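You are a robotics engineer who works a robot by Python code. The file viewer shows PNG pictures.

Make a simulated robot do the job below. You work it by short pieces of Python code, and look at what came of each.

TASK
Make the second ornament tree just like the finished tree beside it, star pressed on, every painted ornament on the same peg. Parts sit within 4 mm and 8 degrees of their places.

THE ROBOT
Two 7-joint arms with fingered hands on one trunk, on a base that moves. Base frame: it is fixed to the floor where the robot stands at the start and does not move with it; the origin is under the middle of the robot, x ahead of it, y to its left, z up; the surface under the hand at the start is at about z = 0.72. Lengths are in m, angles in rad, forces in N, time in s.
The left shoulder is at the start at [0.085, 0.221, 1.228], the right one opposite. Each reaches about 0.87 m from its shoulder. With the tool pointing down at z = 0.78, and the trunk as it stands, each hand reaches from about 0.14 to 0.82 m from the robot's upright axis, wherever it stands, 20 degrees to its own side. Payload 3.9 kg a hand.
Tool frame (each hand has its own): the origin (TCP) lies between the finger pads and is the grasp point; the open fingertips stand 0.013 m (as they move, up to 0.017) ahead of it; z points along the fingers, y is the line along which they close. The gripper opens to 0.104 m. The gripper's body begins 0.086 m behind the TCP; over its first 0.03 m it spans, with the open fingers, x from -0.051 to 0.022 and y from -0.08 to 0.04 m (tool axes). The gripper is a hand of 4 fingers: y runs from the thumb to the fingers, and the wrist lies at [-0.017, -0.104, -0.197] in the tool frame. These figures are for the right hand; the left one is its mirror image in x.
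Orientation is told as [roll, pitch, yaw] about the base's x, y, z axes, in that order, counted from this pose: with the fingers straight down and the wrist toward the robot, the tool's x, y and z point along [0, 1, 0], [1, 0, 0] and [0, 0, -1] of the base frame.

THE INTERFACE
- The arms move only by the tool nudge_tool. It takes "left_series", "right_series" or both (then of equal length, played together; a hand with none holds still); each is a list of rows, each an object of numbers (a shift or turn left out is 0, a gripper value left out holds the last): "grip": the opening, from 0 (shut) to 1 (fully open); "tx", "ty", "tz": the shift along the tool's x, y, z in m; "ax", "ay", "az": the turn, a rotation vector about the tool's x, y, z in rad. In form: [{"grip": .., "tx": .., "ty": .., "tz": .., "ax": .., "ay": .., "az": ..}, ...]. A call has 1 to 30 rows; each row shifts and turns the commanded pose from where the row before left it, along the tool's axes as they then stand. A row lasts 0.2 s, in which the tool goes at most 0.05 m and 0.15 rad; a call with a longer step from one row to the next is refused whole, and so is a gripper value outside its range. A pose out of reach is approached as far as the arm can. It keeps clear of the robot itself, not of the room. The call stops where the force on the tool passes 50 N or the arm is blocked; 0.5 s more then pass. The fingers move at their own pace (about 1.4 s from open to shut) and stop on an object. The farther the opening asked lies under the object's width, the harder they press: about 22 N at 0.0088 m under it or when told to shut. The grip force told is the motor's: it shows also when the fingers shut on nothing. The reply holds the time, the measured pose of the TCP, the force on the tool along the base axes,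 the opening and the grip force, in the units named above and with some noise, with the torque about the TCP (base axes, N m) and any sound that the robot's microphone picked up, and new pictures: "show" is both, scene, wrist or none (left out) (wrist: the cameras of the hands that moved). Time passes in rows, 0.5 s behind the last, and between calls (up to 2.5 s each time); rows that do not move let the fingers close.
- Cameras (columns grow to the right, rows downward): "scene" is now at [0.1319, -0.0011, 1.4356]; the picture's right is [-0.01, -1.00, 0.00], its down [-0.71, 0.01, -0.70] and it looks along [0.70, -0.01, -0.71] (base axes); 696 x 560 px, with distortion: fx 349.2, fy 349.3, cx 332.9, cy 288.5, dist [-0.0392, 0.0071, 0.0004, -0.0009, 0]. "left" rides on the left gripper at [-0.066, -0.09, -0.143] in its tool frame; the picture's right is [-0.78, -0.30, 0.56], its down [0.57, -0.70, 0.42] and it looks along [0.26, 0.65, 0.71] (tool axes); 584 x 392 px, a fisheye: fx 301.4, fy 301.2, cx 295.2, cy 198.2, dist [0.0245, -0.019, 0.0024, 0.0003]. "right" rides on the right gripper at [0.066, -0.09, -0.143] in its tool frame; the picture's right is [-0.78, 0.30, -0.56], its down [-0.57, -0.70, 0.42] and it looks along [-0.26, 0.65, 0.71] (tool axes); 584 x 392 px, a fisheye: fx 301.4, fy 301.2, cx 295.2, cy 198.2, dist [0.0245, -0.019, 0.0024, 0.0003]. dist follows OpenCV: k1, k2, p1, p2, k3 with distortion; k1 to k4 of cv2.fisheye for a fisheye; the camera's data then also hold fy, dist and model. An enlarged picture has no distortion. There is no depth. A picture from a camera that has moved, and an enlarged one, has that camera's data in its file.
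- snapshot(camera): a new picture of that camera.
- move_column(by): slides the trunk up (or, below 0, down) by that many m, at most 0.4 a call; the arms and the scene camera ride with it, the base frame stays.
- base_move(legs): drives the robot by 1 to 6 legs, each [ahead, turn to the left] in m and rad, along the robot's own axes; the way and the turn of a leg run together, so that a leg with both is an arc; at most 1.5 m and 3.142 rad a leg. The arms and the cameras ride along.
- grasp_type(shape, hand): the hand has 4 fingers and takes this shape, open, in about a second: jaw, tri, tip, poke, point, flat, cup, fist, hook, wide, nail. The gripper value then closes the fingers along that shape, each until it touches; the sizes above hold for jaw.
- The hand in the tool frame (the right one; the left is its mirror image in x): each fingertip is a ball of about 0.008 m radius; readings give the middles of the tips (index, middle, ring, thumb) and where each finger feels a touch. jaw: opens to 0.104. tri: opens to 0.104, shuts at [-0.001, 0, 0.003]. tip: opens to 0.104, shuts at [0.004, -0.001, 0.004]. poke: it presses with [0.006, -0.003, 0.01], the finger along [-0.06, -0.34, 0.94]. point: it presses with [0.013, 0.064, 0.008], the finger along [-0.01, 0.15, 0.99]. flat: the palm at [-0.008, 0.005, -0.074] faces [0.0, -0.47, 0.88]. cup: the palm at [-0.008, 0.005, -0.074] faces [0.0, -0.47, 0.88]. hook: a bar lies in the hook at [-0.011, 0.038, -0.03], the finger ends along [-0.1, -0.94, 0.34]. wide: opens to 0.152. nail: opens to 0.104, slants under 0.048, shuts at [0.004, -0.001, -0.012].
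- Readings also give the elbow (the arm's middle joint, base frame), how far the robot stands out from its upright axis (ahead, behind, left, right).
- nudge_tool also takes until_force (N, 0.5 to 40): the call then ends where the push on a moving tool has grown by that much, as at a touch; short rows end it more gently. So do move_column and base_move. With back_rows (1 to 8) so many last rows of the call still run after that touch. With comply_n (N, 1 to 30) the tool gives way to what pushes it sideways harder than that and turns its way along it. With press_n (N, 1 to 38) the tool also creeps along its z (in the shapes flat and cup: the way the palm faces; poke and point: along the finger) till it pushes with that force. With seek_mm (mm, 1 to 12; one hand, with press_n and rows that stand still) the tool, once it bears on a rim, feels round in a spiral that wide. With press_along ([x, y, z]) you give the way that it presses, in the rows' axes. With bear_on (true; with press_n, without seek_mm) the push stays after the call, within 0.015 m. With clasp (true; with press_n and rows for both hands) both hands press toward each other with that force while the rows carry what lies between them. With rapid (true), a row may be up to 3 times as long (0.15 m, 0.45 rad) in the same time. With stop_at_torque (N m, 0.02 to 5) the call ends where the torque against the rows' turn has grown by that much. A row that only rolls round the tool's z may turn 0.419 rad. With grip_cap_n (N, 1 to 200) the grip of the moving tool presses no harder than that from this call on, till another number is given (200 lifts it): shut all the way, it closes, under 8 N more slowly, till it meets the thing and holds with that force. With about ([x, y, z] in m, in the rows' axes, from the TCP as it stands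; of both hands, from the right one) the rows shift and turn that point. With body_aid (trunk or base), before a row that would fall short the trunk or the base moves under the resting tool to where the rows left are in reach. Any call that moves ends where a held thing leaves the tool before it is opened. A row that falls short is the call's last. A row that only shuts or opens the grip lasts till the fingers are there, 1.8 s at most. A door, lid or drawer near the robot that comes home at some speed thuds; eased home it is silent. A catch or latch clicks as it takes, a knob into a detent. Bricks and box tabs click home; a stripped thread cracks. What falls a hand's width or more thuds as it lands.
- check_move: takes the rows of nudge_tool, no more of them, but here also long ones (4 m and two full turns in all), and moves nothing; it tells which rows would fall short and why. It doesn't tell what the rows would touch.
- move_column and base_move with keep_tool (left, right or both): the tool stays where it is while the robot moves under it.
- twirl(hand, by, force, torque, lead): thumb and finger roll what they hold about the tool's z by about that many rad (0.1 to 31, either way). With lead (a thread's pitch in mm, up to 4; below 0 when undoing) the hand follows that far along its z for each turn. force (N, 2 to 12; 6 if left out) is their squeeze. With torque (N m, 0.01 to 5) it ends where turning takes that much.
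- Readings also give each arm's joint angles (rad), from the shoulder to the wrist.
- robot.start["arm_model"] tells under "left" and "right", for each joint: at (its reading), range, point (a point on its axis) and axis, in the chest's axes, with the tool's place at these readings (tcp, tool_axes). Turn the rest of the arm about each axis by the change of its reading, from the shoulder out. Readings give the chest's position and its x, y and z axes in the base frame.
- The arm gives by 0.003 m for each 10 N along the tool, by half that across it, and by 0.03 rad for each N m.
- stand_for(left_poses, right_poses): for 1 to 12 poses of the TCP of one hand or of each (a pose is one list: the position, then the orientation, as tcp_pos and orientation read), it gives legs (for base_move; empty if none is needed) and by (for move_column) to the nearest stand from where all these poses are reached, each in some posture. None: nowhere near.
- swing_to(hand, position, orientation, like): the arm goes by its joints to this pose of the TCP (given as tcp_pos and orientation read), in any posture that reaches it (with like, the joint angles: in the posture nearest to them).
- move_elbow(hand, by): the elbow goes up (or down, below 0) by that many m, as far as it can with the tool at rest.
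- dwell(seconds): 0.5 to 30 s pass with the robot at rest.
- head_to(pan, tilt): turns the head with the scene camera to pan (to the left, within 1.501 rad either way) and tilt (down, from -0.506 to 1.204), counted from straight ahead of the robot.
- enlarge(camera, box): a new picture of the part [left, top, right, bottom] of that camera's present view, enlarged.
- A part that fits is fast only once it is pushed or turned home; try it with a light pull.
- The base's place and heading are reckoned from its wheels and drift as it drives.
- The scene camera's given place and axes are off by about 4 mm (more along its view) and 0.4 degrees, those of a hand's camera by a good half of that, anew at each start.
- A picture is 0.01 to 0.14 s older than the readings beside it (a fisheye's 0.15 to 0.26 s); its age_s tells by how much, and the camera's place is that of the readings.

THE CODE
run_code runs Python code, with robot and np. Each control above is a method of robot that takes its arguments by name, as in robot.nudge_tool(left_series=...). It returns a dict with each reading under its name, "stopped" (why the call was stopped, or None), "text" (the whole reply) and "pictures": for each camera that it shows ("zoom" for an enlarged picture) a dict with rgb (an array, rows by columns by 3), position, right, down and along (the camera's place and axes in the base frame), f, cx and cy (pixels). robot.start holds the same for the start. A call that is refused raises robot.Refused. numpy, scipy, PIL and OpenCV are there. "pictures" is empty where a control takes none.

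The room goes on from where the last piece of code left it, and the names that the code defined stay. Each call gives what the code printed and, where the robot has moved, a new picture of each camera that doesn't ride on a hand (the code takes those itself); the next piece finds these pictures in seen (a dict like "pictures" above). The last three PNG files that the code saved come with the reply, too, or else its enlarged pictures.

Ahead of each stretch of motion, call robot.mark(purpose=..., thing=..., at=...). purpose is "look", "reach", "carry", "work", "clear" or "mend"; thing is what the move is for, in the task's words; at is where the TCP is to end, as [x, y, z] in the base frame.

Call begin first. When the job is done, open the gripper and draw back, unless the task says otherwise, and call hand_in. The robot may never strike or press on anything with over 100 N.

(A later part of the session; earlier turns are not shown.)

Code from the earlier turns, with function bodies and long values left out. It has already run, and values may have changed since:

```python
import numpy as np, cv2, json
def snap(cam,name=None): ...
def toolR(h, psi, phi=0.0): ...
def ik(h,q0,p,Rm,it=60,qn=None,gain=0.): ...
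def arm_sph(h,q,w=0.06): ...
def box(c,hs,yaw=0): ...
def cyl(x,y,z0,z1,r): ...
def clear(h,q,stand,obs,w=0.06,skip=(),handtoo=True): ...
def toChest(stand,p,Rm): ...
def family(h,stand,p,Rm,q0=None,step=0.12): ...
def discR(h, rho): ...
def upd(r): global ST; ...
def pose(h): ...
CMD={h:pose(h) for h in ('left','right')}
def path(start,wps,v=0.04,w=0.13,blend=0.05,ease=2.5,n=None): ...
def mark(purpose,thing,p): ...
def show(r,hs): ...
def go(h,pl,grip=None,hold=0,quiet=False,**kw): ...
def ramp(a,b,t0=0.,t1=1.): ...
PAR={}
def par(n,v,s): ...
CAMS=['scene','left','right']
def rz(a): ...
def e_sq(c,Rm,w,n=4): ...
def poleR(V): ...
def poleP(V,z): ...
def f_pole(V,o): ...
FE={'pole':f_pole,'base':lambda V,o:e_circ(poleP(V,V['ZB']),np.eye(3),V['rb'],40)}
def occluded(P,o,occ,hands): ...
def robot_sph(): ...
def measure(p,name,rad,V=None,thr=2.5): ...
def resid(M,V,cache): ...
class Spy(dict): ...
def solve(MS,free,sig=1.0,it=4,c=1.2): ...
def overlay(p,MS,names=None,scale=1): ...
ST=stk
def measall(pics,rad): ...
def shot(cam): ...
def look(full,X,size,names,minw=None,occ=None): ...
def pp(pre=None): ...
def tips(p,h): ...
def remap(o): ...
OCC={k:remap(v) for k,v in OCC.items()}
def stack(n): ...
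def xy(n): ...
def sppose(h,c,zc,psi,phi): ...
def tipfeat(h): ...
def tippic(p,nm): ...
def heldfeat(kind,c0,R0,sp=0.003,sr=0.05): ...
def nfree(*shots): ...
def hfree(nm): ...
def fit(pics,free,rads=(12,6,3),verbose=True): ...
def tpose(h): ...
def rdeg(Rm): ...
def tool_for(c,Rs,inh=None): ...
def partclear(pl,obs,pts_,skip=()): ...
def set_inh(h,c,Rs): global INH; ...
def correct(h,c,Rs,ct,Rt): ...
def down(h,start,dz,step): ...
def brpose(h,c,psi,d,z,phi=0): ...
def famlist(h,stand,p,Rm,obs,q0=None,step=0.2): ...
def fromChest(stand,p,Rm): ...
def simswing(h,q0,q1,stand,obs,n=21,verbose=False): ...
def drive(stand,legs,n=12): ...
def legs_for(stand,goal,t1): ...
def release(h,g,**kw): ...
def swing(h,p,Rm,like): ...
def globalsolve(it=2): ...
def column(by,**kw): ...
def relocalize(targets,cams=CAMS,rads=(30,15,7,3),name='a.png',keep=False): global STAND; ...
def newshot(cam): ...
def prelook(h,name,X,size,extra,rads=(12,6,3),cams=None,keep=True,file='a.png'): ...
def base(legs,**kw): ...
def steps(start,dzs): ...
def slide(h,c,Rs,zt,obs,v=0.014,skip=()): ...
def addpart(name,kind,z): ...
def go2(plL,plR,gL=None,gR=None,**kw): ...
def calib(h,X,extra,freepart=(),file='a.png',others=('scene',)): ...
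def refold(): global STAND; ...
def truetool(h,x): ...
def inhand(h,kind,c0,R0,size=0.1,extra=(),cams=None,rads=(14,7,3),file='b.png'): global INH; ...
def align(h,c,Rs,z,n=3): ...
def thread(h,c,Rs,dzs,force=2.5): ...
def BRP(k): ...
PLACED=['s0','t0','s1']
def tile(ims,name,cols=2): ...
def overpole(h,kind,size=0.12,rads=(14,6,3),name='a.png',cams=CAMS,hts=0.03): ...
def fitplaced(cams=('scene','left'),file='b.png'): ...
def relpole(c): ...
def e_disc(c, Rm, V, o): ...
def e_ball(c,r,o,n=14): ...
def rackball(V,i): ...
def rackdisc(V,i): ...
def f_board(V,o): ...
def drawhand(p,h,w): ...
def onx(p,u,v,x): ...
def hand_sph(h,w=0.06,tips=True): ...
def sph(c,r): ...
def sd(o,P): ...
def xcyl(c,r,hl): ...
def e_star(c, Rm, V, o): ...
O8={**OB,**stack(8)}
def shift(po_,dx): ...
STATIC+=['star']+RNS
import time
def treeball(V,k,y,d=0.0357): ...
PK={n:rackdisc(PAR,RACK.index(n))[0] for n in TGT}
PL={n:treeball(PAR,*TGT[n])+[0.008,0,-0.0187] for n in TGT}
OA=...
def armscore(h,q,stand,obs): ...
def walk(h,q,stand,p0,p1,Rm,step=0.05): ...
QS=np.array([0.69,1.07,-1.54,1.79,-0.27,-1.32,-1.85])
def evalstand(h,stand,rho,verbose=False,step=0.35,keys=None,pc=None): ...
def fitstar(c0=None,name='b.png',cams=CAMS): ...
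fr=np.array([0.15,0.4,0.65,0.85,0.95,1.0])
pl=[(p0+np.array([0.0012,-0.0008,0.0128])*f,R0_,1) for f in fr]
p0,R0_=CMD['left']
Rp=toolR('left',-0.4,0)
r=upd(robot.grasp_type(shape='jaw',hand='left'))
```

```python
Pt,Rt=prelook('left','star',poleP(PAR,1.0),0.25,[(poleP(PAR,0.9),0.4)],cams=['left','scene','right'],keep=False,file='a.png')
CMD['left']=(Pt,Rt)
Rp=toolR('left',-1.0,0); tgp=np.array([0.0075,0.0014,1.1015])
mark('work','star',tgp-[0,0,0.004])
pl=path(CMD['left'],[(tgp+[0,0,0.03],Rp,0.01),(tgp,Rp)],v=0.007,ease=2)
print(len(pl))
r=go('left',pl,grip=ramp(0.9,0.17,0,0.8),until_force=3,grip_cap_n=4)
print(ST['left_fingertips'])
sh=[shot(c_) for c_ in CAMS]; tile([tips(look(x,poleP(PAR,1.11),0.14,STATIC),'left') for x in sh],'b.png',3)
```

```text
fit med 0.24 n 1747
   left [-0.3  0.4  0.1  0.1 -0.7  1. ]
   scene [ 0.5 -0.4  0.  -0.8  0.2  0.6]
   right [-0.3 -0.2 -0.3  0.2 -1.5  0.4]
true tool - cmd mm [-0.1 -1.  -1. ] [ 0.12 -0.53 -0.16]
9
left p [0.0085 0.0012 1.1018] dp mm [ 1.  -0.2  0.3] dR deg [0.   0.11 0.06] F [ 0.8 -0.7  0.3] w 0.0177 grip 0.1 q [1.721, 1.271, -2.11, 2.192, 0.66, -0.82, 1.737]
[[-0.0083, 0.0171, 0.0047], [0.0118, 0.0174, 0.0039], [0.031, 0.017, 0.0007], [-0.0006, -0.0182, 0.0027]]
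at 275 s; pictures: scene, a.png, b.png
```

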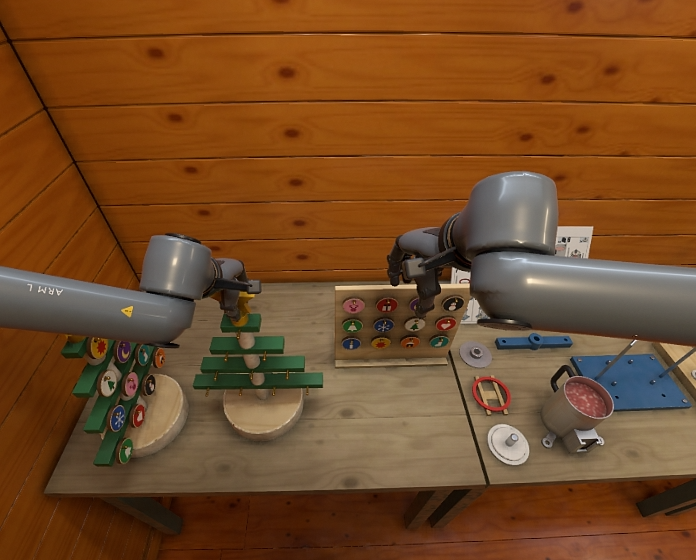

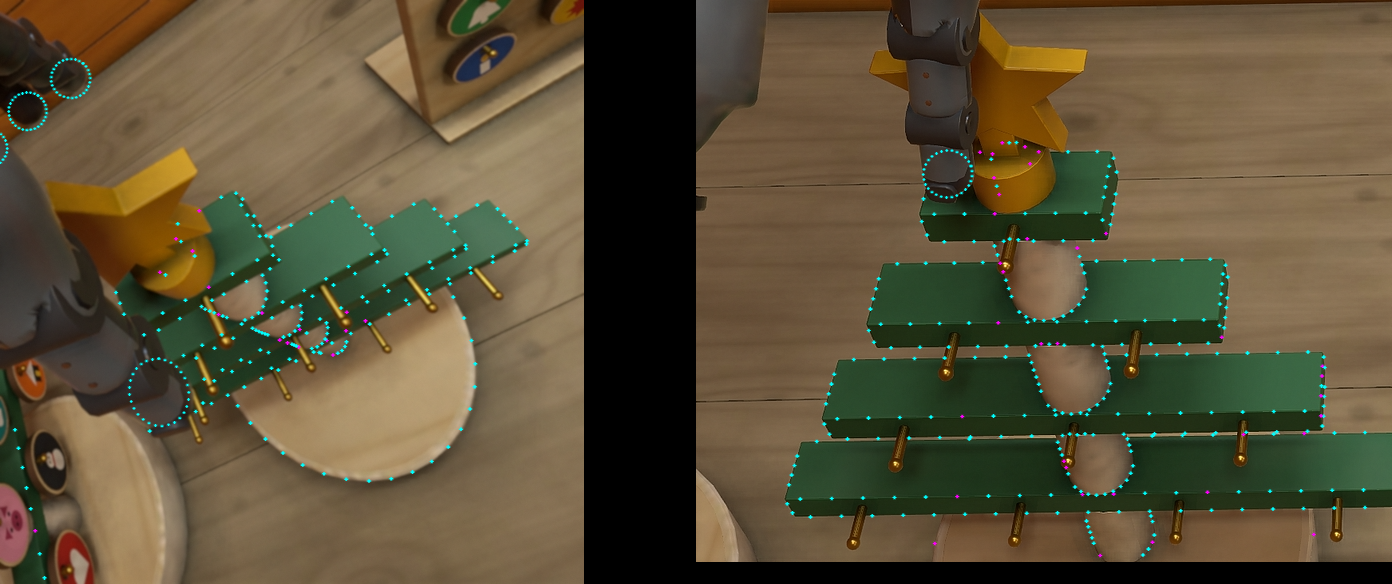

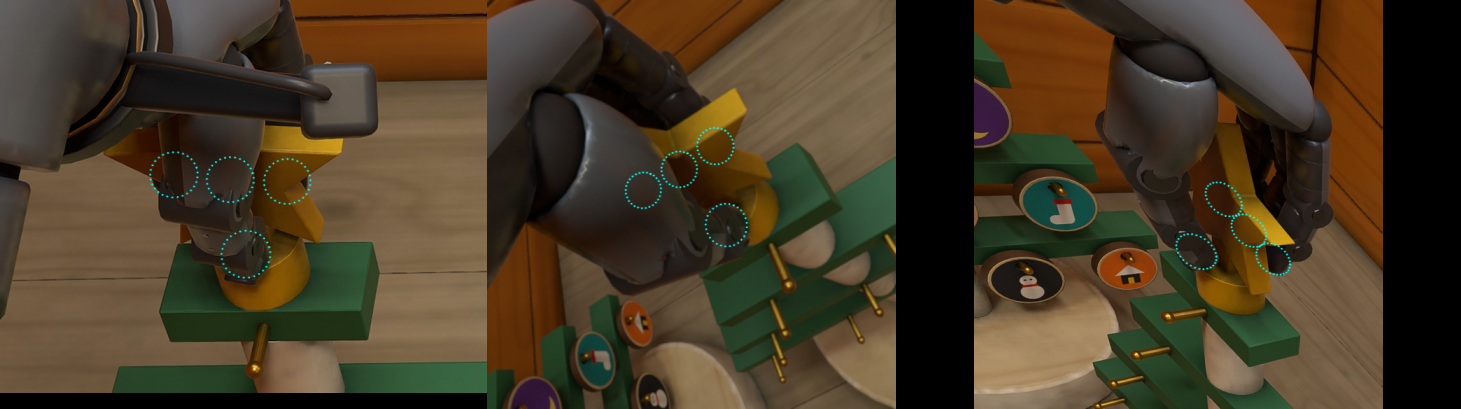

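```python
release('left',0.0,grip_cap_n=6)
r=go('left',steps(CMD['left'],[0.001]*12),until_force=9)
print(ST['left_fingertips'],ST['left_torque'])
sh=[shot(c_) for c_ in CAMS]; tile([look(x,poleP(PAR,1.10),0.11,STATIC)['rgb'] for x in sh],'b.png',3)
```

```text
left p [0.0081 0.0007 1.1029] dp mm [ 0.6 -0.7  1.4] dR deg [0.   0.   0.06] F [1.1 1.5 0.3] w 0.0074 grip 5.9 q [1.723, 1.271, -2.11, 2.19, 0.66, -0.82, 1.737]
  > left_mean force: [1.17, 0.14, 0.66]
  > left_touch: [[-0.0079, 0.0078, 0.0051], [0.0124, 0.0061, 0.0021], [0.0242, 0.0065, 0.0021], [-0.0001, -0.0056, 0.0022]]
  > right_mean force: [-0.13, 0.03, -0.11]
STOPPED: stopped in row 7 (left hand): the force on the tool changed by as much as was asked; the commanded pose now lies on the row's line, as far along as the tool got
left p [0.0083 0.0007 1.1026] dp mm [0. 0. 0.] dR deg [0. 0. 0.] F [1.9 0.6 0.9] w 0.0078 grip 5.7 q [1.714, 1.272, -2.105, 2.19, 0.654, -0.82, 1.737]
  > left_touch: [[-0.0079, 0.0064, 0.0044], [0.0118, 0.0045, 0.0017], [0.0251, 0.0049, 0.0022], [-0.0002, -0.0051, 0.0029]]
[[-0.0084, 0.0108, 0.0039], [0.0109, 0.0122, 0.0037], [0.03, 0.0071, 0.0], [0.0001, -0.0133, 0.0034]] [-0.01, -0.03, -0.02]
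at 278 s; pictures: scene, b.png
```

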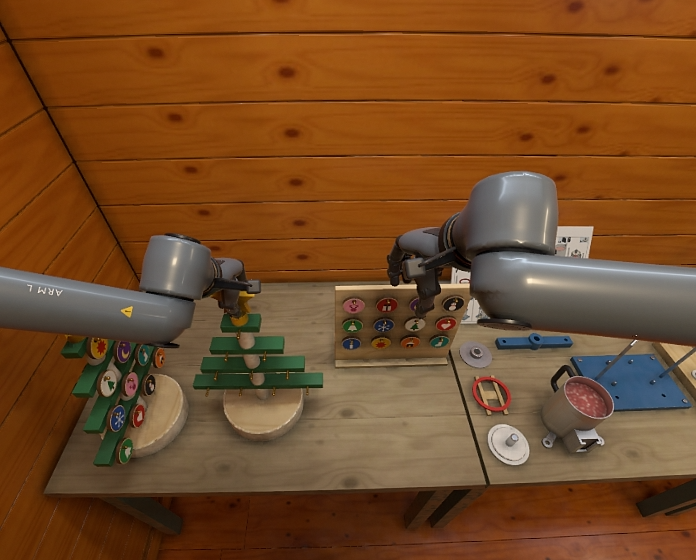

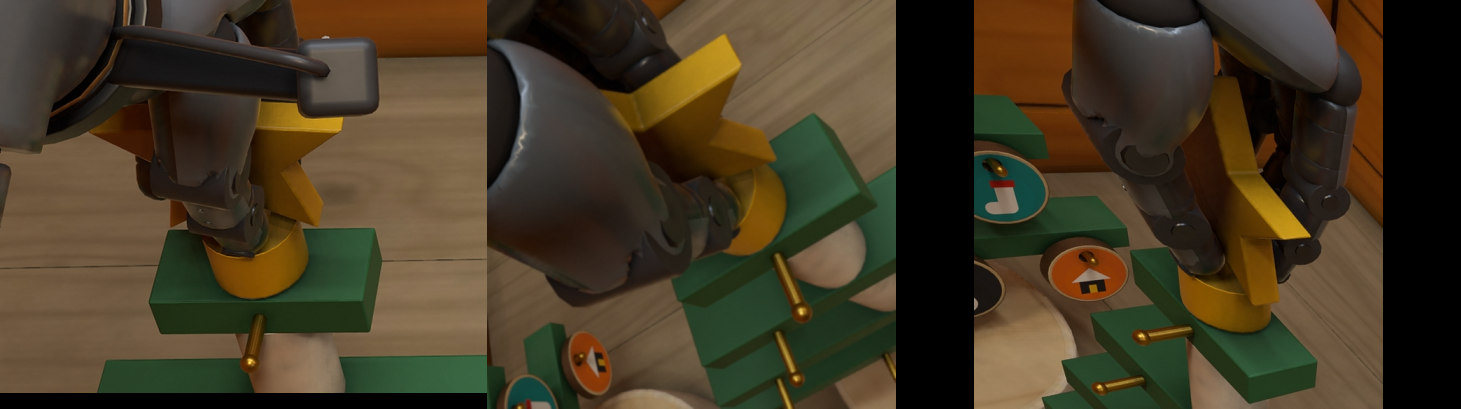

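```python
p0,R0_=CMD['left']
dz=np.cumsum([0.0015]*16)
pl=[(p0+[0.0004-0.03*z,0.03*z,-z],R0_,1) for z in dz]
r=go('left',pl,until_force=35)
print([l for l in r['text'].split('\n') if not l.startswith(('right','left_','chest','head','robot','stands','trunk'))])
print(ST['left_fingertips'],ST['left_torque'])
c,Rs=fitstar()
```

```text
STOPPED: stopped in row 15 (left hand): the force on the tool changed by as much as was asked; the commanded pose now lies on the row's line, as far along as the tool got
left p [0.0114 0.002  1.102 ] dp mm [0. 0. 0.] dR deg [0. 0. 0.] F [-2.7  1.3  6.1] w 0.0077 grip 6.5 q [1.693, 1.271, -2.086, 2.18, 0.644, -0.822, 1.738]
  > left_touch: [[-0.0077, 0.0038, 0.0024], [0.0115, 0.0042, 0.0022], [0.0242, 0.004, 0.0009], [-0.0008, -0.0118, 0.0064]]
['clock: 281.4', "left joints allow a turn about the tool's z of: [0.698, -1.745]", "stopped in row 15 (left hand): the force on the tool changed by as much as was asked; the commanded pose now lies on the row's line, as far along as the tool got"]
[[-0.0081, 0.0093, 0.0039], [0.0112, 0.0109, 0.0036], [0.0301, 0.0055, -0.0002], [-0.0003, -0.0134, 0.0035]] [0.03, 0.11, -0.02]
fit med 0.34 n 2313
star [0.0072 0.0027 1.068 ] [ 0.12  0.03 -1.17] gap to branch top mm 1.78
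at 281 s; pictures: scene, b.png
```

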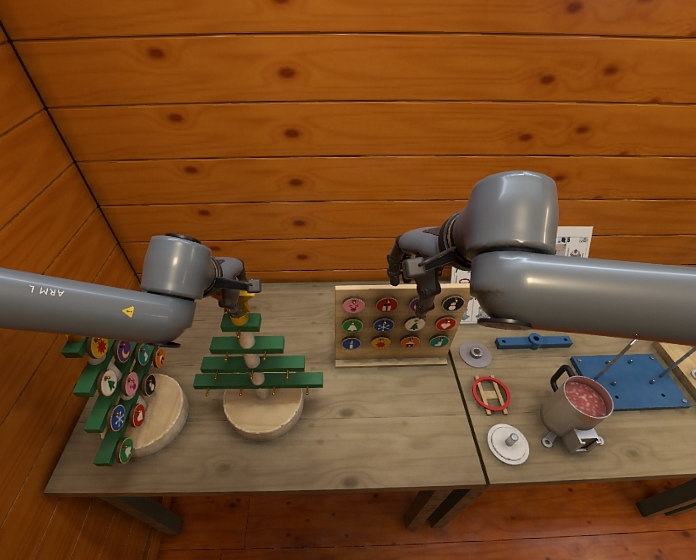

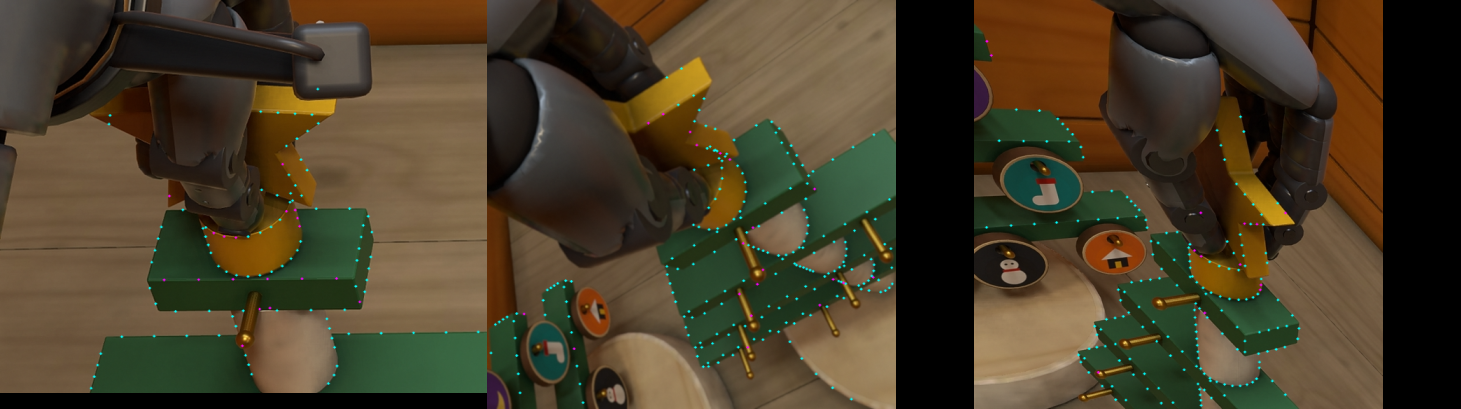

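```python
sh=[shot(c_) for c_ in CAMS]; tile([look(x,poleP(PAR,1.075),0.06,STATIC,minw=30)['rgb'] for x in sh],'b.png',3)
c,Rs=fitstar(name='a.png'); pp(PLACED); print(PAR['px'],PAR['py'])
```

```text
fit med 0.35 n 2310
star [0.0072 0.0027 1.068 ] [ 0.12  0.02 -1.18] gap to branch top mm 1.78
s0x=8.9 s0y=2.4 s0z=771.1 s0a=-0.64d t0x=8.4 t0y=2.8 t0z=826.0 t0a=-0.45d s1x=7.4 s1y=3.3 s1z=844.5 s1a=-0.82d t1x=7.7 t1y=3.4 t1z=900.0 t1a=-0.41d s2x=7.4 s2y=3.2 s2z=918.8 s2a=-0.40d t2x=7.6 t2y=3.1 t2z=974.2 t2a=-0.55d s3x=7.6 s3y=2.4 s3z=992.8 s3a=-0.40d t3x=7.7 t3y=2.3 t3z=1048.4 t3a=-0.84d
0.007973710882216318 0.0028098362803996324
at 281 s; pictures: b.png, a.png
```

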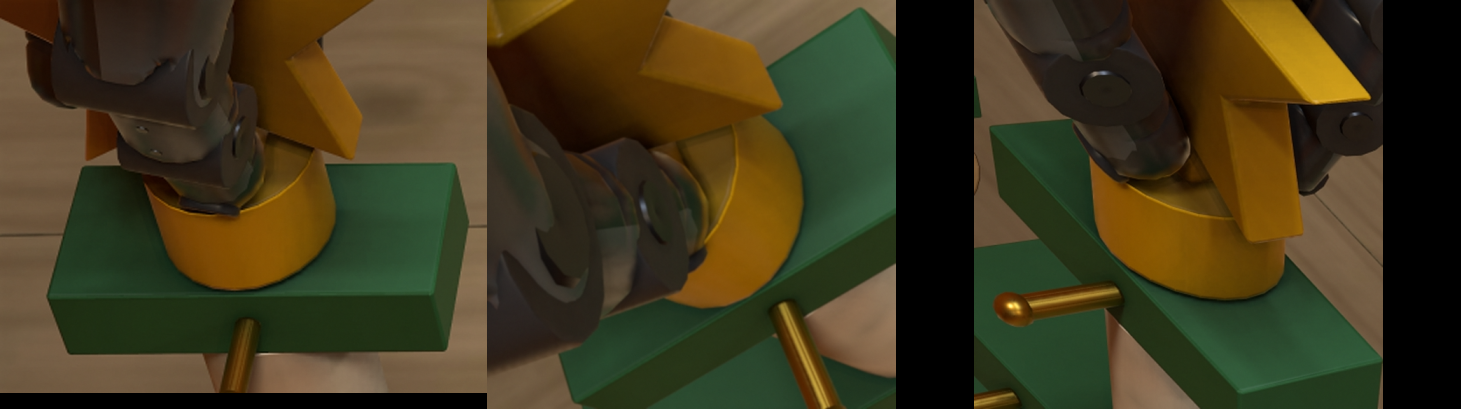

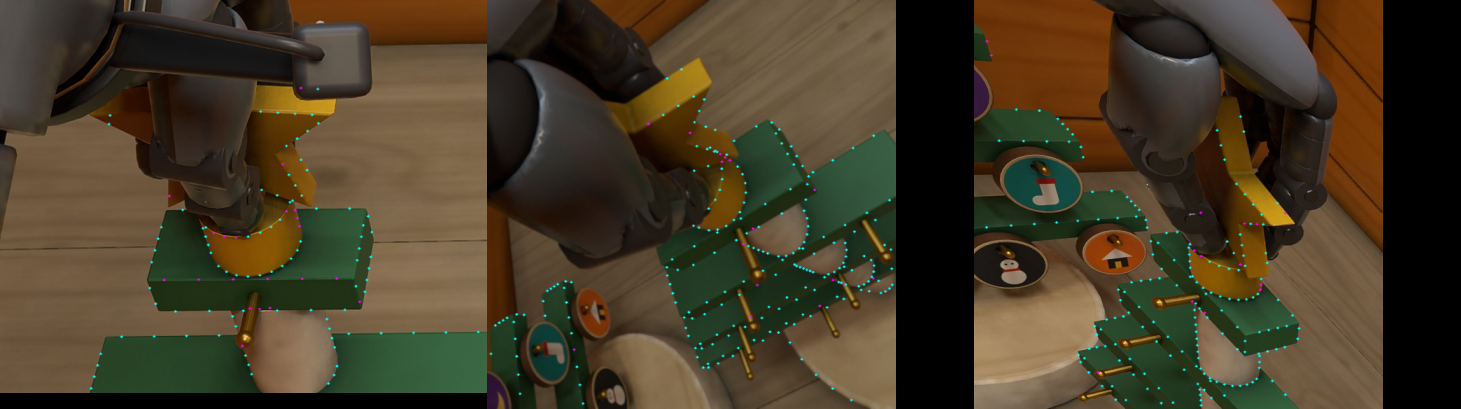

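```python
p0,R0_=CMD['left']
pl=[(p0+np.array([-0.0009,0.0003,0.0065])*f,R0_,1) for f in (0.2,0.45,0.7,0.88,1)]
r=go('left',pl,hold=3)
c,Rs=fitstar(name='a.png')
sh=[shot(c_) for c_ in CAMS]; tile([look(x,poleP(PAR,1.075),0.06,STATIC,minw=30)['rgb'] for x in sh],'b.png',3)
```

```text
left p [0.0117 0.0029 1.1046] dp mm [ 1.2  0.5 -3.9] dR deg [-0.05  0.17 -0.  ] F [-2.3 -0.6 -4.6] w 0.0064 grip 6.5 q [1.698, 1.279, -2.084, 2.189, 0.649, -0.827, 1.731]
  > left_mean force: [-2.62, 0.77, -4.12]
  > left_touch: [[-0.008, 0.0036, 0.0039], [0.0111, 0.0037, 0.0041], -, [-0.0007, -0.008, 0.002]]
  > right_mean force: [0.23, -0.09, 0.01]
fit med 0.31 n 2313
star [0.0083 0.0031 1.0674] [ 0.04  0.27 -1.19] gap to branch top mm 1.64
at 283 s; pictures: scene, a.png, b.png
```

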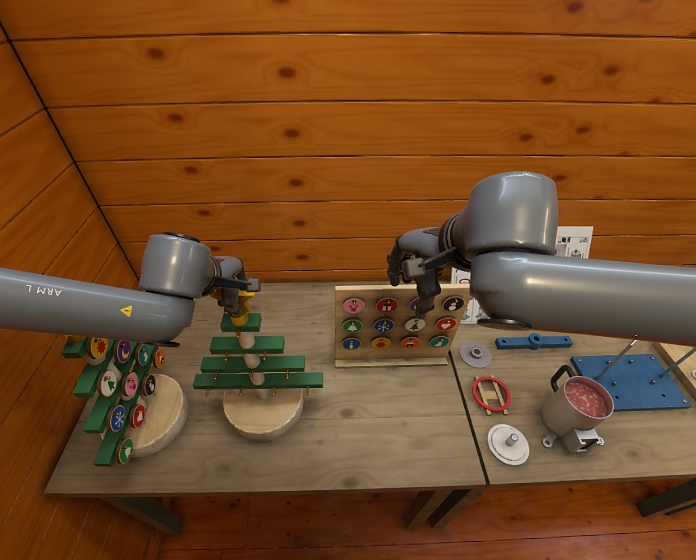

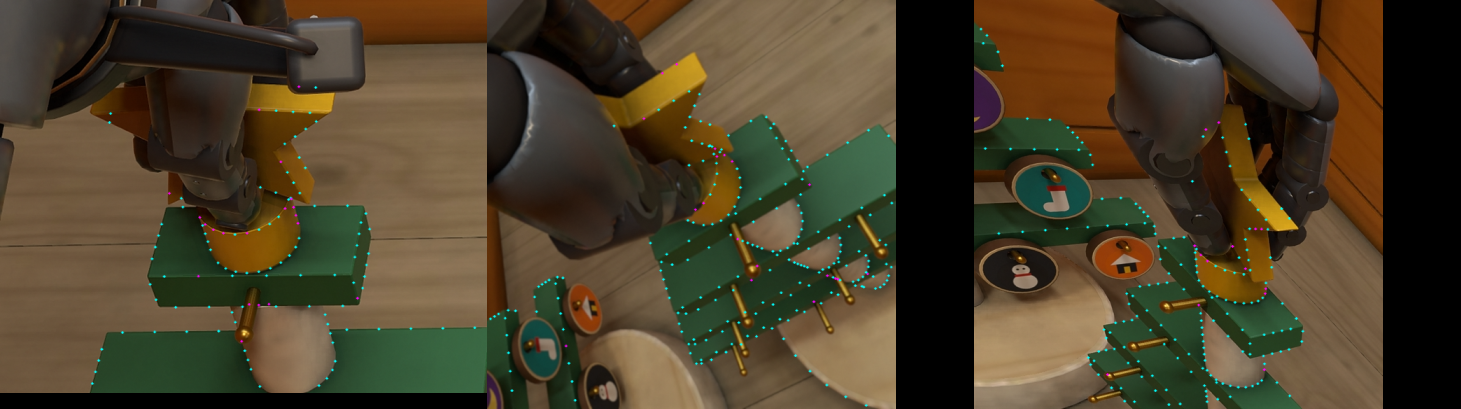

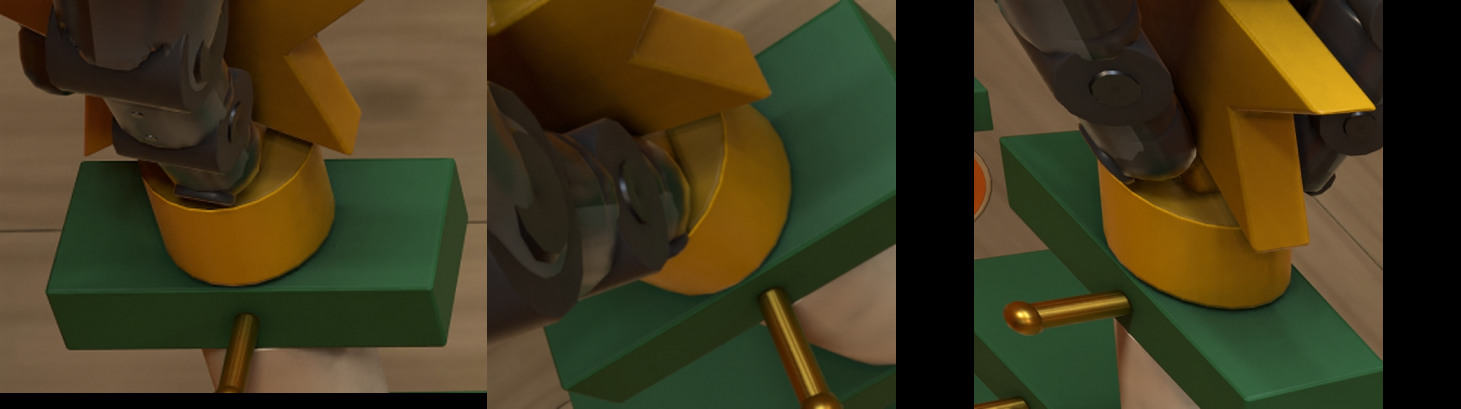

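```python
p0,R0_=CMD['left']
pl=[(p0+np.array([-0.0026,0.0004,0.0])*f,R0_,1) for f in (0.35,0.75,1)]
r=go('left',pl,hold=3)
c,Rs=fitstar(name='a.png')
```

```text
left p [0.0104 0.0019 1.1046] dp mm [ 2.5 -0.9 -3.9] dR deg [ 0.    0.   -0.06] F [ 0.  -0.1 -3.4] w 0.0063 grip 5.4 q [1.696, 1.285, -2.082, 2.196, 0.644, -0.831, 1.735]
  > left_mean force: [-0.15, -0.2, -3.79]
  > left_touch: [[-0.0081, 0.0053, 0.0048], [0.0107, 0.0051, 0.0036], -, [-0.0007, -0.0071, 0.0023]]
  > right_mean force: [0.07, -0.32, -0.28]
fit med 0.32 n 2317
star [0.0077 0.0031 1.0672] [-0.04  0.04 -1.  ] gap to branch top mm 1.72
at 284 s; pictures: scene, a.png
```

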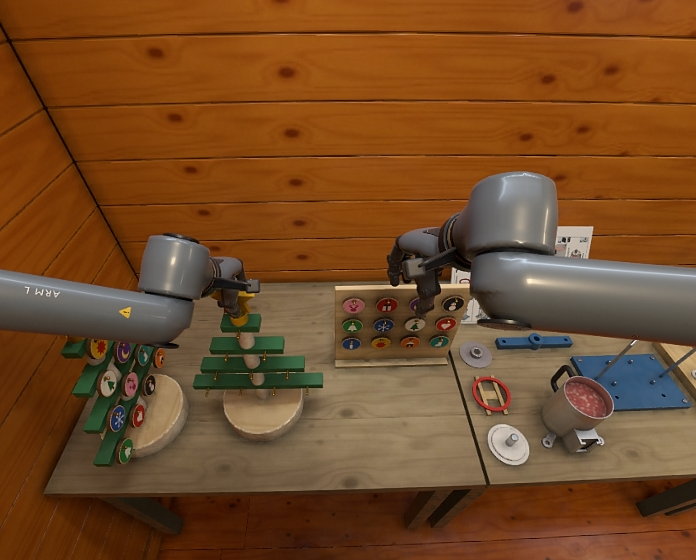

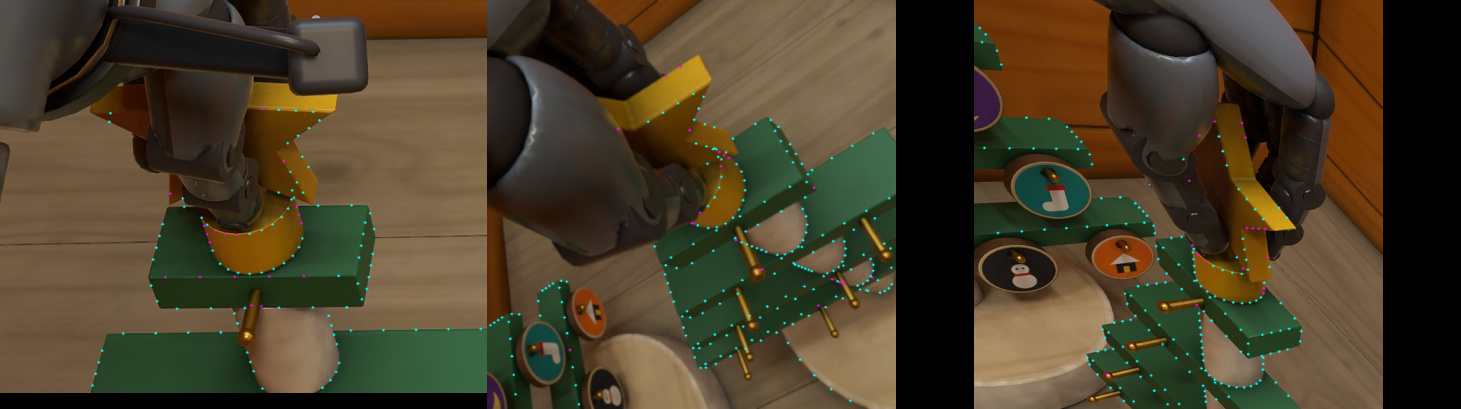

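```python
p0,R0_=CMD['left']
mark('clear','star',p0+[0,0,0.1])
go('left',[(p0+[0,0,-0.002],R0_,1)],quiet=True)
release('left',0.4)
c,Rs=fitstar(name='a.png')
from PIL import Image
tile([snap('left')['rgb'],snap('right')['rgb']],'b.png')
Image.fromarray(robot.start['pictures']['scene']['rgb']).save('c.png')
```

```text
left p [0.0093 0.0016 1.1041] dp mm [ 1.4 -1.1 -2.4] dR deg [-0.06  0.06 -0.06] F [-0.5  0.3 -0.1] w 0.0407 grip 0.0 q [1.695, 1.286, -2.082, 2.197, 0.642, -0.831, 1.735]
  > left_mean force: [0.41, -0.2, -0.09]
  > right_mean force: [0.08, -0.2, -0.03]
fit med 0.31 n 2240
star [0.0079 0.0029 1.0671] [-0.23  0.03 -1.29] gap to branch top mm 1.42
at 287 s; pictures: scene, a.png, b.png, c.png
```

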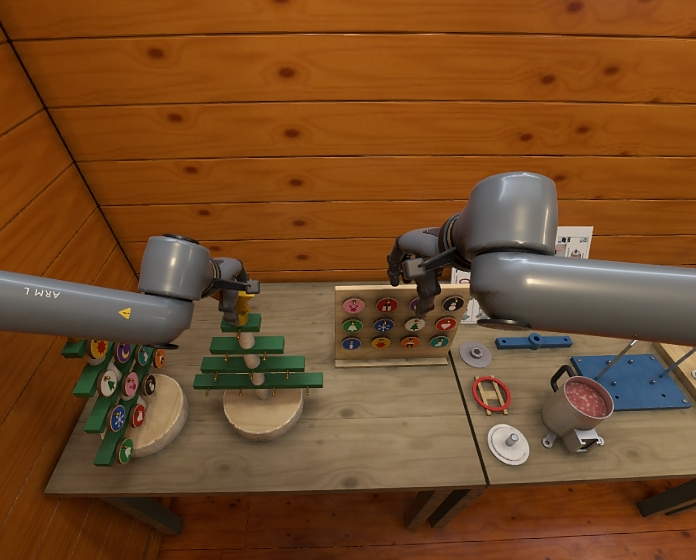

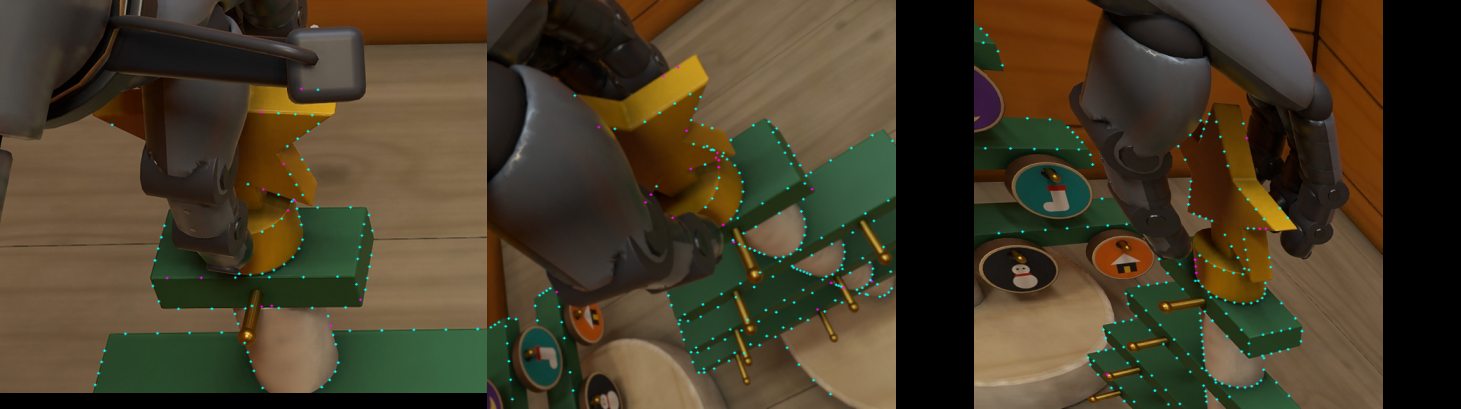

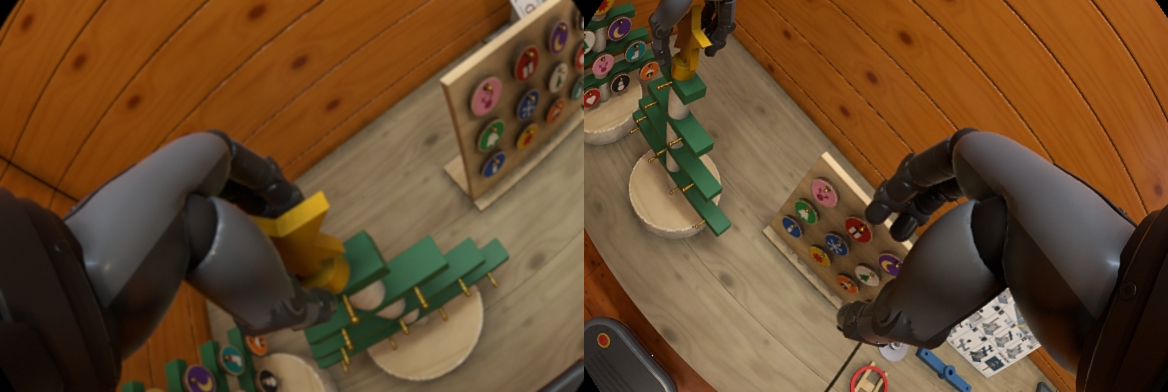

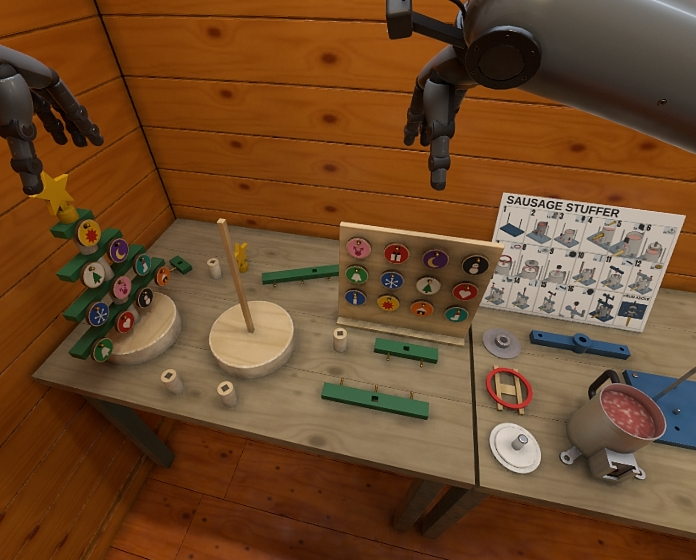

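```python
par('tsx',c[0],0.001); par('tsy',c[1],0.001); par('tsz',c[2],0.001); par('tsa',np.radians(-1.2),0.02)
FE['ts']=lambda V,o:e_star(np.array([V['tsx'],V['tsy'],V['tsz']]),rz(V['tsa']),V,o); OCC['ts']=cyl(c[0],c[1],1.066,1.088,0.0156)
STATIC.append('ts'); STATIC.remove('pole')
O9=dict(O8); O9['star']=box((c[0],c[1],1.117),(0.016,0.039,0.05)); OA['star']=O9['star']
qR=np.array(ST['right_joint angles']); SR=arm_sph('right',qR,0.053)
def armarm(q):
    S=arm_sph('left',q,0.06); return (np.linalg.norm(S[:,None,:3]-SR[None,:,:3],axis=2)-S[:,None,3]-SR[None,:,3]).min()
t=time.time()
for a in (0,-0.25):
  for sx,sy in ((-0.50,-0.29),(-0.50,-0.33),(-0.53,-0.29),(-0.53,-0.33),(-0.56,-0.31)):
    for z in (1.12,1.17,1.22):
        o=rz(a)@[0.085,0.221,0]; st=[sx-o[0],sy-o[1],a,z]
        b=evalstand('left',st,-45)
        if b[0]>0.05:
            q,_=walk('left',b[3],st,np.array([-0.02,-0.17,0.92]),PK['snowman'],discR('left',-45))
            print(np.round(st,3),b,'arm-arm %.3f'%armarm(q),clear('right',qR,st,O9))
print(time.time()-t)
```

```text
[-0.585 -0.511  0.     1.17 ] (0.056, array([0.042, 0.127, 0.28 ]), 1.1, array([ 0.48,  1.4 , -1.22,  2.15, -0.23, -1.29, -2.01])) arm-arm 0.026 (0.118, 'pot', 36)
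[-0.585 -0.511  0.     1.22 ] (0.074, array([0.042, 0.096, 0.373]), 0.84, array([ 0.25,  1.22, -1.03,  2.  , -0.38, -1.23, -2.08])) arm-arm 0.033 (0.168, 'pot', 36)
[-0.585 -0.551  0.     1.17 ] (0.075, array([0.042, 0.16 , 0.374]), 1.07, array([ 0.9 ,  1.56, -1.72,  2.14, -0.22, -1.18, -1.78])) arm-arm 0.064 (0.118, 'pot', 36)
[-0.585 -0.551  0.     1.22 ] (0.082, array([0.042, 0.144, 0.463]), 0.87, array([ 0.86,  1.45, -1.77,  2.01, -0.29, -1.19, -1.69])) arm-arm 0.070 (0.168, 'pot', 36)
[-0.615 -0.511  0.     1.12 ] (0.062, array([0.042, 0.117, 0.311]), 1.07, array([ 0.21,  1.2 , -0.71,  2.14, -0.17, -1.29, -2.39])) arm-arm 0.011 (0.068, 'pot', 36)
[-0.615 -0.511  0.     1.17 ] (0.073, array([0.042, 0.113, 0.367]), 0.9, array([ 0.34,  1.25, -0.97,  2.05, -0.23, -1.25, -2.18])) arm-arm 0.021 (0.118, 'pot', 36)
[-0.615 -0.511  0.     1.22 ] (0.062, array([0.042, 0.129, 0.418]), 0.76, array([ 1.12,  1.29, -2.  ,  1.96, -0.15, -1.26, -1.64])) arm-arm 0.030 (0.168, 'pot', 36)
[-0.615 -0.551  0.     1.12 ] (0.073, array([0.042, 0.168, 0.368]), 1.13, array([ 1.  ,  1.61, -1.66,  2.17, -0.07, -1.15, -1.9 ])) arm-arm 0.063 (0.068, 'pot', 36)
[-0.615 -0.551  0.     1.17 ] (0.082, array([0.042, 0.136, 0.432]), 0.94, array([ 0.51,  1.44, -1.2 ,  2.04, -0.19, -1.15, -2.  ])) arm-arm 0.062 (0.118, 'pot', 36)
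[-0.615 -0.551  0.     1.22 ] (0.058, array([0.042, 0.144, 0.491]), 0.74, array([ 1.11,  1.38, -2.  ,  1.93, -0.21, -1.16, -1.62])) arm-arm 0.068 (0.168, 'pot', 36)
[-0.645 -0.531  0.     1.12 ] (0.081, array([0.042, 0.141, 0.406]), 1.01, array([ 0.61,  1.42, -1.14,  2.07, -0.04, -1.2 , -2.13])) arm-arm 0.036 (0.068, 'pot', 36)
[-0.645 -0.531  0.     1.17 ] (0.082, array([0.042, 0.142, 0.453]), 0.87, array([ 0.99,  1.4 , -1.69,  1.98, -0.09, -1.17, -1.85])) arm-arm 0.048 (0.118, 'pot', 36)
[-0.637 -0.483 -0.25   1.22 ] (0.067, array([0.042, 0.153, 0.336]), 0.95, array([ 0.78,  1.54, -1.73,  2.05, -0.18, -1.31, -1.62])) arm-arm 0.140 (0.168, 'pot', 36)
[-0.637 -0.523 -0.25   1.22 ] (0.065, array([0.042, 0.166, 0.324]), 0.9, array([ 0.75,  1.62, -1.74,  2.02, -0.23, -1.2 , -1.57])) arm-arm 0.177 (0.168, 'pot', 36)
[-0.667 -0.483 -0.25   1.17 ] (0.056, array([0.042, 0.164, 0.282]), 1.01, array([ 0.86,  1.61, -1.67,  2.1 , -0.07, -1.26, -1.73])) arm-arm 0.147 (0.118, 'pot', 33)
[-0.667 -0.483 -0.25   1.22 ] (0.066, array([0.042, 0.15 , 0.402]), 0.78, array([ 1.03,  1.49, -1.97,  1.97, -0.11, -1.26, -1.56])) arm-arm 0.153 (0.168, 'pot', 33)
[-0.667 -0.523 -0.25   1.17 ] (0.054, array([0.042, 0.175, 0.271]), 0.98, array([ 0.83,  1.7 , -1.69,  2.06, -0.12, -1.15, -1.69])) arm-arm 0.183 (0.118, 'pot', 30)
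[-0.667 -0.523 -0.25   1.22 ] (0.063, array([0.042, 0.164, 0.387]), 0.77, array([ 1.01,  1.56, -1.99,  1.94, -0.17, -1.16, -1.53])) arm-arm 0.188 (0.168, 'pot', 30)
[-0.697 -0.503 -0.25   1.12 ] (0.052, array([0.042, 0.18 , 0.262]), 1.11, array([ 1.16,  1.71, -1.88,  2.09,  0.03, -1.15, -1.79])) arm-arm 0.174 (0.074, 'pot', 33)
[-0.697 -0.503 -0.25   1.17 ] (0.072, array([0.042, 0.163, 0.36 ]), 0.88, array([ 0.88,  1.6 , -1.67,  1.99, -0.05, -1.16, -1.74])) arm-arm 0.178 (0.122, 'pot', 33)
19.533868312835693
at 287 s; pictures: none, as the robot has not moved
```

```python
ORDER=['burst','moon','tree','sock','pig','flake','house','snowman','heart','bell']
RHO={n:-58 for n in ORDER}; RHO.update(house=-97,snowman=-97,heart=-97,bell=-75)
def seqscore(st,q0,verbose=False):
    q=q0; cur=None; w=np.array([9,9,9,9,9.]); em=0; OB_={k:v for k,v in OA.items() if k not in ('rack','b0','b1','b2','b3')}
    for n in ORDER:
        Rm=discR('left',RHO[n])
        for p in (PK[n]-[0.06,0,0],PK[n],PK[n]-[0.06,0,0],np.array([-0.07,-0.17,(PK[n][2]+PL[n][2])/2]),PL[n]-[0.05,0,0],PL[n],PL[n]-[0.05,0,0]):
            if cur is None: cur=(p,Rm)
            for pp_,R_,*_ in path(cur,[(p,Rm)],v=0.06,w=0.2,ease=0.5):
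                q,e=ik('left',q,*toChest(st,pp_,R_),12); em=max(em,e)
            cur=(p,Rm); a=np.r_[armscore('left',q,st,OB_),q[3],armarm(q)]; w=np.minimum(w,a)
            if verbose and (p is PK[n] or p is PL[n]): print(n,p,np.round(q,2),np.round(a,3))
    return np.round(w,3),round(em,4)
t=time.time()
for a in (-0.15,):
  for sx,sy in ((-0.51,-0.315),(-0.535,-0.315),(-0.52,-0.34)):
    for z in (1.13,1.17):
        o=rz(a)@[0.085,0.221,0]; st=[sx-o[0],sy-o[1],a,z]
        for q0 in family('left',st,PK['burst']-[0.06,0,0],discR('left',-58),q0=QS,step=0.5):
            if -2.0<q0[2]<-1.0: print(np.round(st,3),np.round(q0,2),seqscore(st,q0))
print(time.time()-t)
```

```text
[-0.627 -0.521 -0.15   1.13 ] [ 1.07  1.01 -1.85  1.71  0.04 -1.52 -1.87] (array([-0.001,  0.171,  0.02 ,  1.097,  0.099]), np.float64(0.0194))
[-0.627 -0.521 -0.15   1.13 ] [ 0.81  0.99 -1.51  1.68 -0.13 -1.51 -2.06] (array([-0.013,  0.15 ,  0.02 ,  0.988,  0.1  ]), np.float64(0.0018))
[-0.627 -0.521 -0.15   1.13 ] [ 0.56  0.9  -1.19  1.64 -0.31 -1.47 -2.24] (array([-0.016,  0.126,  0.02 ,  0.942,  0.1  ]), np.float64(0.0076))
[-0.627 -0.521 -0.15   1.17 ] [ 1.03  0.92 -1.88  1.59  0.02 -1.48 -1.81] (array([0.003, 0.16 , 0.02 , 0.912, 0.103]), np.float64(0.0152))
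[-0.627 -0.521 -0.15   1.17 ] [ 0.77  0.91 -1.55  1.55 -0.17 -1.47 -2.  ] (array([-0.008,  0.142,  0.089,  0.806,  0.103]), np.float64(0.0))
[-0.627 -0.521 -0.15   1.17 ] [ 0.54  0.83 -1.22  1.51 -0.36 -1.42 -2.18] (array([-0.013,  0.113,  0.02 ,  0.735,  0.103]), np.float64(0.0073))
[-0.652 -0.521 -0.15   1.13 ] [ 1.09  0.97 -1.85  1.62  0.06 -1.46 -1.88] (array([-0.001,  0.168,  0.049,  0.957,  0.098]), np.float64(0.0))
[-0.652 -0.521 -0.15   1.13 ] [ 0.84  0.95 -1.51  1.59 -0.11 -1.46 -2.07] (array([-0.012,  0.147,  0.038,  0.848,  0.098]), np.float64(0.0))
[-0.652 -0.521 -0.15   1.13 ] [ 0.6   0.86 -1.18  1.54 -0.29 -1.42 -2.26] (array([0.05 , 0.179, 0.02 , 1.286, 0.173]), np.float64(0.3882))
[-0.652 -0.521 -0.15   1.17 ] [ 1.05  0.89 -1.88  1.5   0.05 -1.42 -1.83] (array([0.002, 0.151, 0.071, 0.729, 0.109]), np.float64(0.0))
[-0.652 -0.521 -0.15   1.17 ] [ 0.8   0.88 -1.54  1.46 -0.14 -1.41 -2.01] (array([-0.007,  0.134,  0.149,  0.617,  0.109]), np.float64(0.0))
[-0.652 -0.521 -0.15   1.17 ] [ 0.58  0.79 -1.21  1.41 -0.34 -1.37 -2.2 ] (array([-0.012,  0.111,  0.02 ,  0.538,  0.11 ]), np.float64(0.0064))
[-0.637 -0.546 -0.15   1.13 ] [ 1.07  1.05 -1.86  1.69  0.02 -1.45 -1.86] (array([-0.001,  0.176,  0.025,  1.065,  0.123]), np.float64(0.0))
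[-0.637 -0.546 -0.15   1.13 ] [ 0.8   1.04 -1.51  1.66 -0.13 -1.45 -2.05] (array([-0.012,  0.154,  0.02 ,  0.981,  0.123]), np.float64(0.0008))
[-0.637 -0.546 -0.15   1.13 ] [ 0.56  0.95 -1.18  1.62 -0.3  -1.41 -2.23] (array([-0.016,  0.133,  0.02 ,  0.936,  0.123]), np.float64(0.0077))
[-0.637 -0.546 -0.15   1.17 ] [ 1.02  0.97 -1.89  1.57  0.   -1.42 -1.8 ] (array([0.003, 0.163, 0.041, 0.895, 0.129]), np.float64(0.0))
[-0.637 -0.546 -0.15   1.17 ] [ 0.77  0.96 -1.54  1.53 -0.17 -1.41 -1.99] (array([-0.007,  0.147,  0.135,  0.795,  0.129]), np.float64(0.0))
[-0.637 -0.546 -0.15   1.17 ] [ 0.54  0.88 -1.21  1.49 -0.35 -1.36 -2.17] (array([-0.012,  0.121,  0.02 ,  0.728,  0.13 ]), np.float64(0.0071))
16.98136258125305
at 287 s; pictures: none, as the robot has not moved
```

```python
st=[-0.645,-0.54,-0.15,1.17]
q0=ik('left',np.array([0.9,0.95,-1.7,1.53,-0.1,-1.41,-1.9]),*toChest(st,PK['burst']-[0.06,0,0],discR('left',-58)))[0]
print(seqscore(st,q0,True))
```

```text
burst [ 0.1158 -0.3028  0.8253] [ 0.95  0.83 -1.69  1.26 -0.02 -1.26 -1.95] [0.066 0.196 0.748 1.26  0.313]
burst [-0.0195  0.0029  1.038 ] [ 0.88  2.04 -1.63  1.93 -0.21 -0.73 -1.86] [0.082 0.221 0.529 1.929 0.345]
moon [ 0.1152 -0.3808  0.976 ] [ 1.13  0.91 -1.54  1.59  0.14 -1.52 -2.21] [0.147 0.204 0.486 1.595 0.202]
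moon [-0.0204 -0.0353  0.9642] [ 0.78  1.85 -1.64  1.9  -0.29 -0.91 -1.77] [0.122 0.231 0.613 1.9   0.345]
tree [ 0.1149 -0.3808  0.9011] [ 1.03  0.79 -1.57  1.42  0.05 -1.45 -2.12] [0.124 0.195 0.555 1.42  0.214]
tree [-0.0195  0.0427  0.9642] [ 0.72  1.88 -1.64  1.68 -0.43 -0.7  -1.59] [0.12  0.23  0.689 1.681 0.345]
sock [ 0.1148 -0.4587  0.8263] [ 0.99  0.43 -1.62  1.    0.04 -1.4  -2.06] [0.037 0.157 0.605 1.004 0.183]
sock [-0.0209 -0.0742  0.8905] [ 0.71  1.63 -1.67  1.81 -0.33 -1.06 -1.72] [0.098 0.236 0.703 1.81  0.345]
pig [ 0.1156 -0.2248  0.9756] [ 1.01  1.27 -1.52  1.68  0.06 -1.24 -2.18] [0.195 0.225 0.771 1.677 0.344]
pig [-0.0202  0.0038  0.8905] [ 0.67  1.69 -1.67  1.63 -0.44 -0.86 -1.56] [0.087 0.237 0.88  1.629 0.346]
flake [ 0.1158 -0.3028  0.9004] [ 0.97  0.98 -1.56  1.49  0.01 -1.34 -2.1 ] [0.136 0.208 0.67  1.489 0.288]
flake [-0.0195  0.0818  0.8905] [ 0.63  1.68 -1.67  1.37 -0.61 -0.67 -1.34] [0.09  0.237 0.888 1.375 0.346]
house [ 0.1154 -0.3809  0.8256] [ 0.91  0.43 -1.76  0.77 -0.2  -1.51 -2.4 ] [-0.002  0.152  0.496  0.774  0.254]
house [-0.0207 -0.1136  0.8167] [ 0.68  1.18 -1.82  1.39 -0.45 -1.54 -2.07] [0.026 0.222 0.47  1.386 0.346]
snowman [ 0.1152 -0.4586  0.9762] [ 1.12  0.57 -1.62  1.22 -0.16 -1.74 -2.7 ] [0.053 0.178 0.264 1.221 0.138]
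snowman [-0.02   -0.0356  0.8167] [ 0.64  1.24 -1.83  1.24 -0.49 -1.39 -1.93] [0.015 0.226 0.621 1.244 0.346]
heart [ 0.1151 -0.4587  0.9012] [ 1.03  0.42 -1.67  0.96 -0.19 -1.66 -2.58] [0.033 0.158 0.349 0.959 0.162]
heart [-0.0193  0.0424  0.8167] [ 0.6   1.25 -1.85  1.02 -0.54 -1.22 -1.77] [0.009 0.226 0.713 1.018 0.346]
bell [ 0.116  -0.2248  0.9003] [ 0.92  1.06 -1.61  1.4  -0.15 -1.32 -2.21] [0.108 0.214 0.687 1.397 0.344]
bell [-0.0185  0.1204  0.8167] [ 0.57  1.33 -1.8   0.88 -0.66 -0.82 -1.32] [0.037 0.231 0.766 0.883 0.346]
(array([-0.003,  0.152,  0.09 ,  0.774,  0.126]), np.float64(0.0))
at 287 s; pictures: none, as the robot has not moved
```

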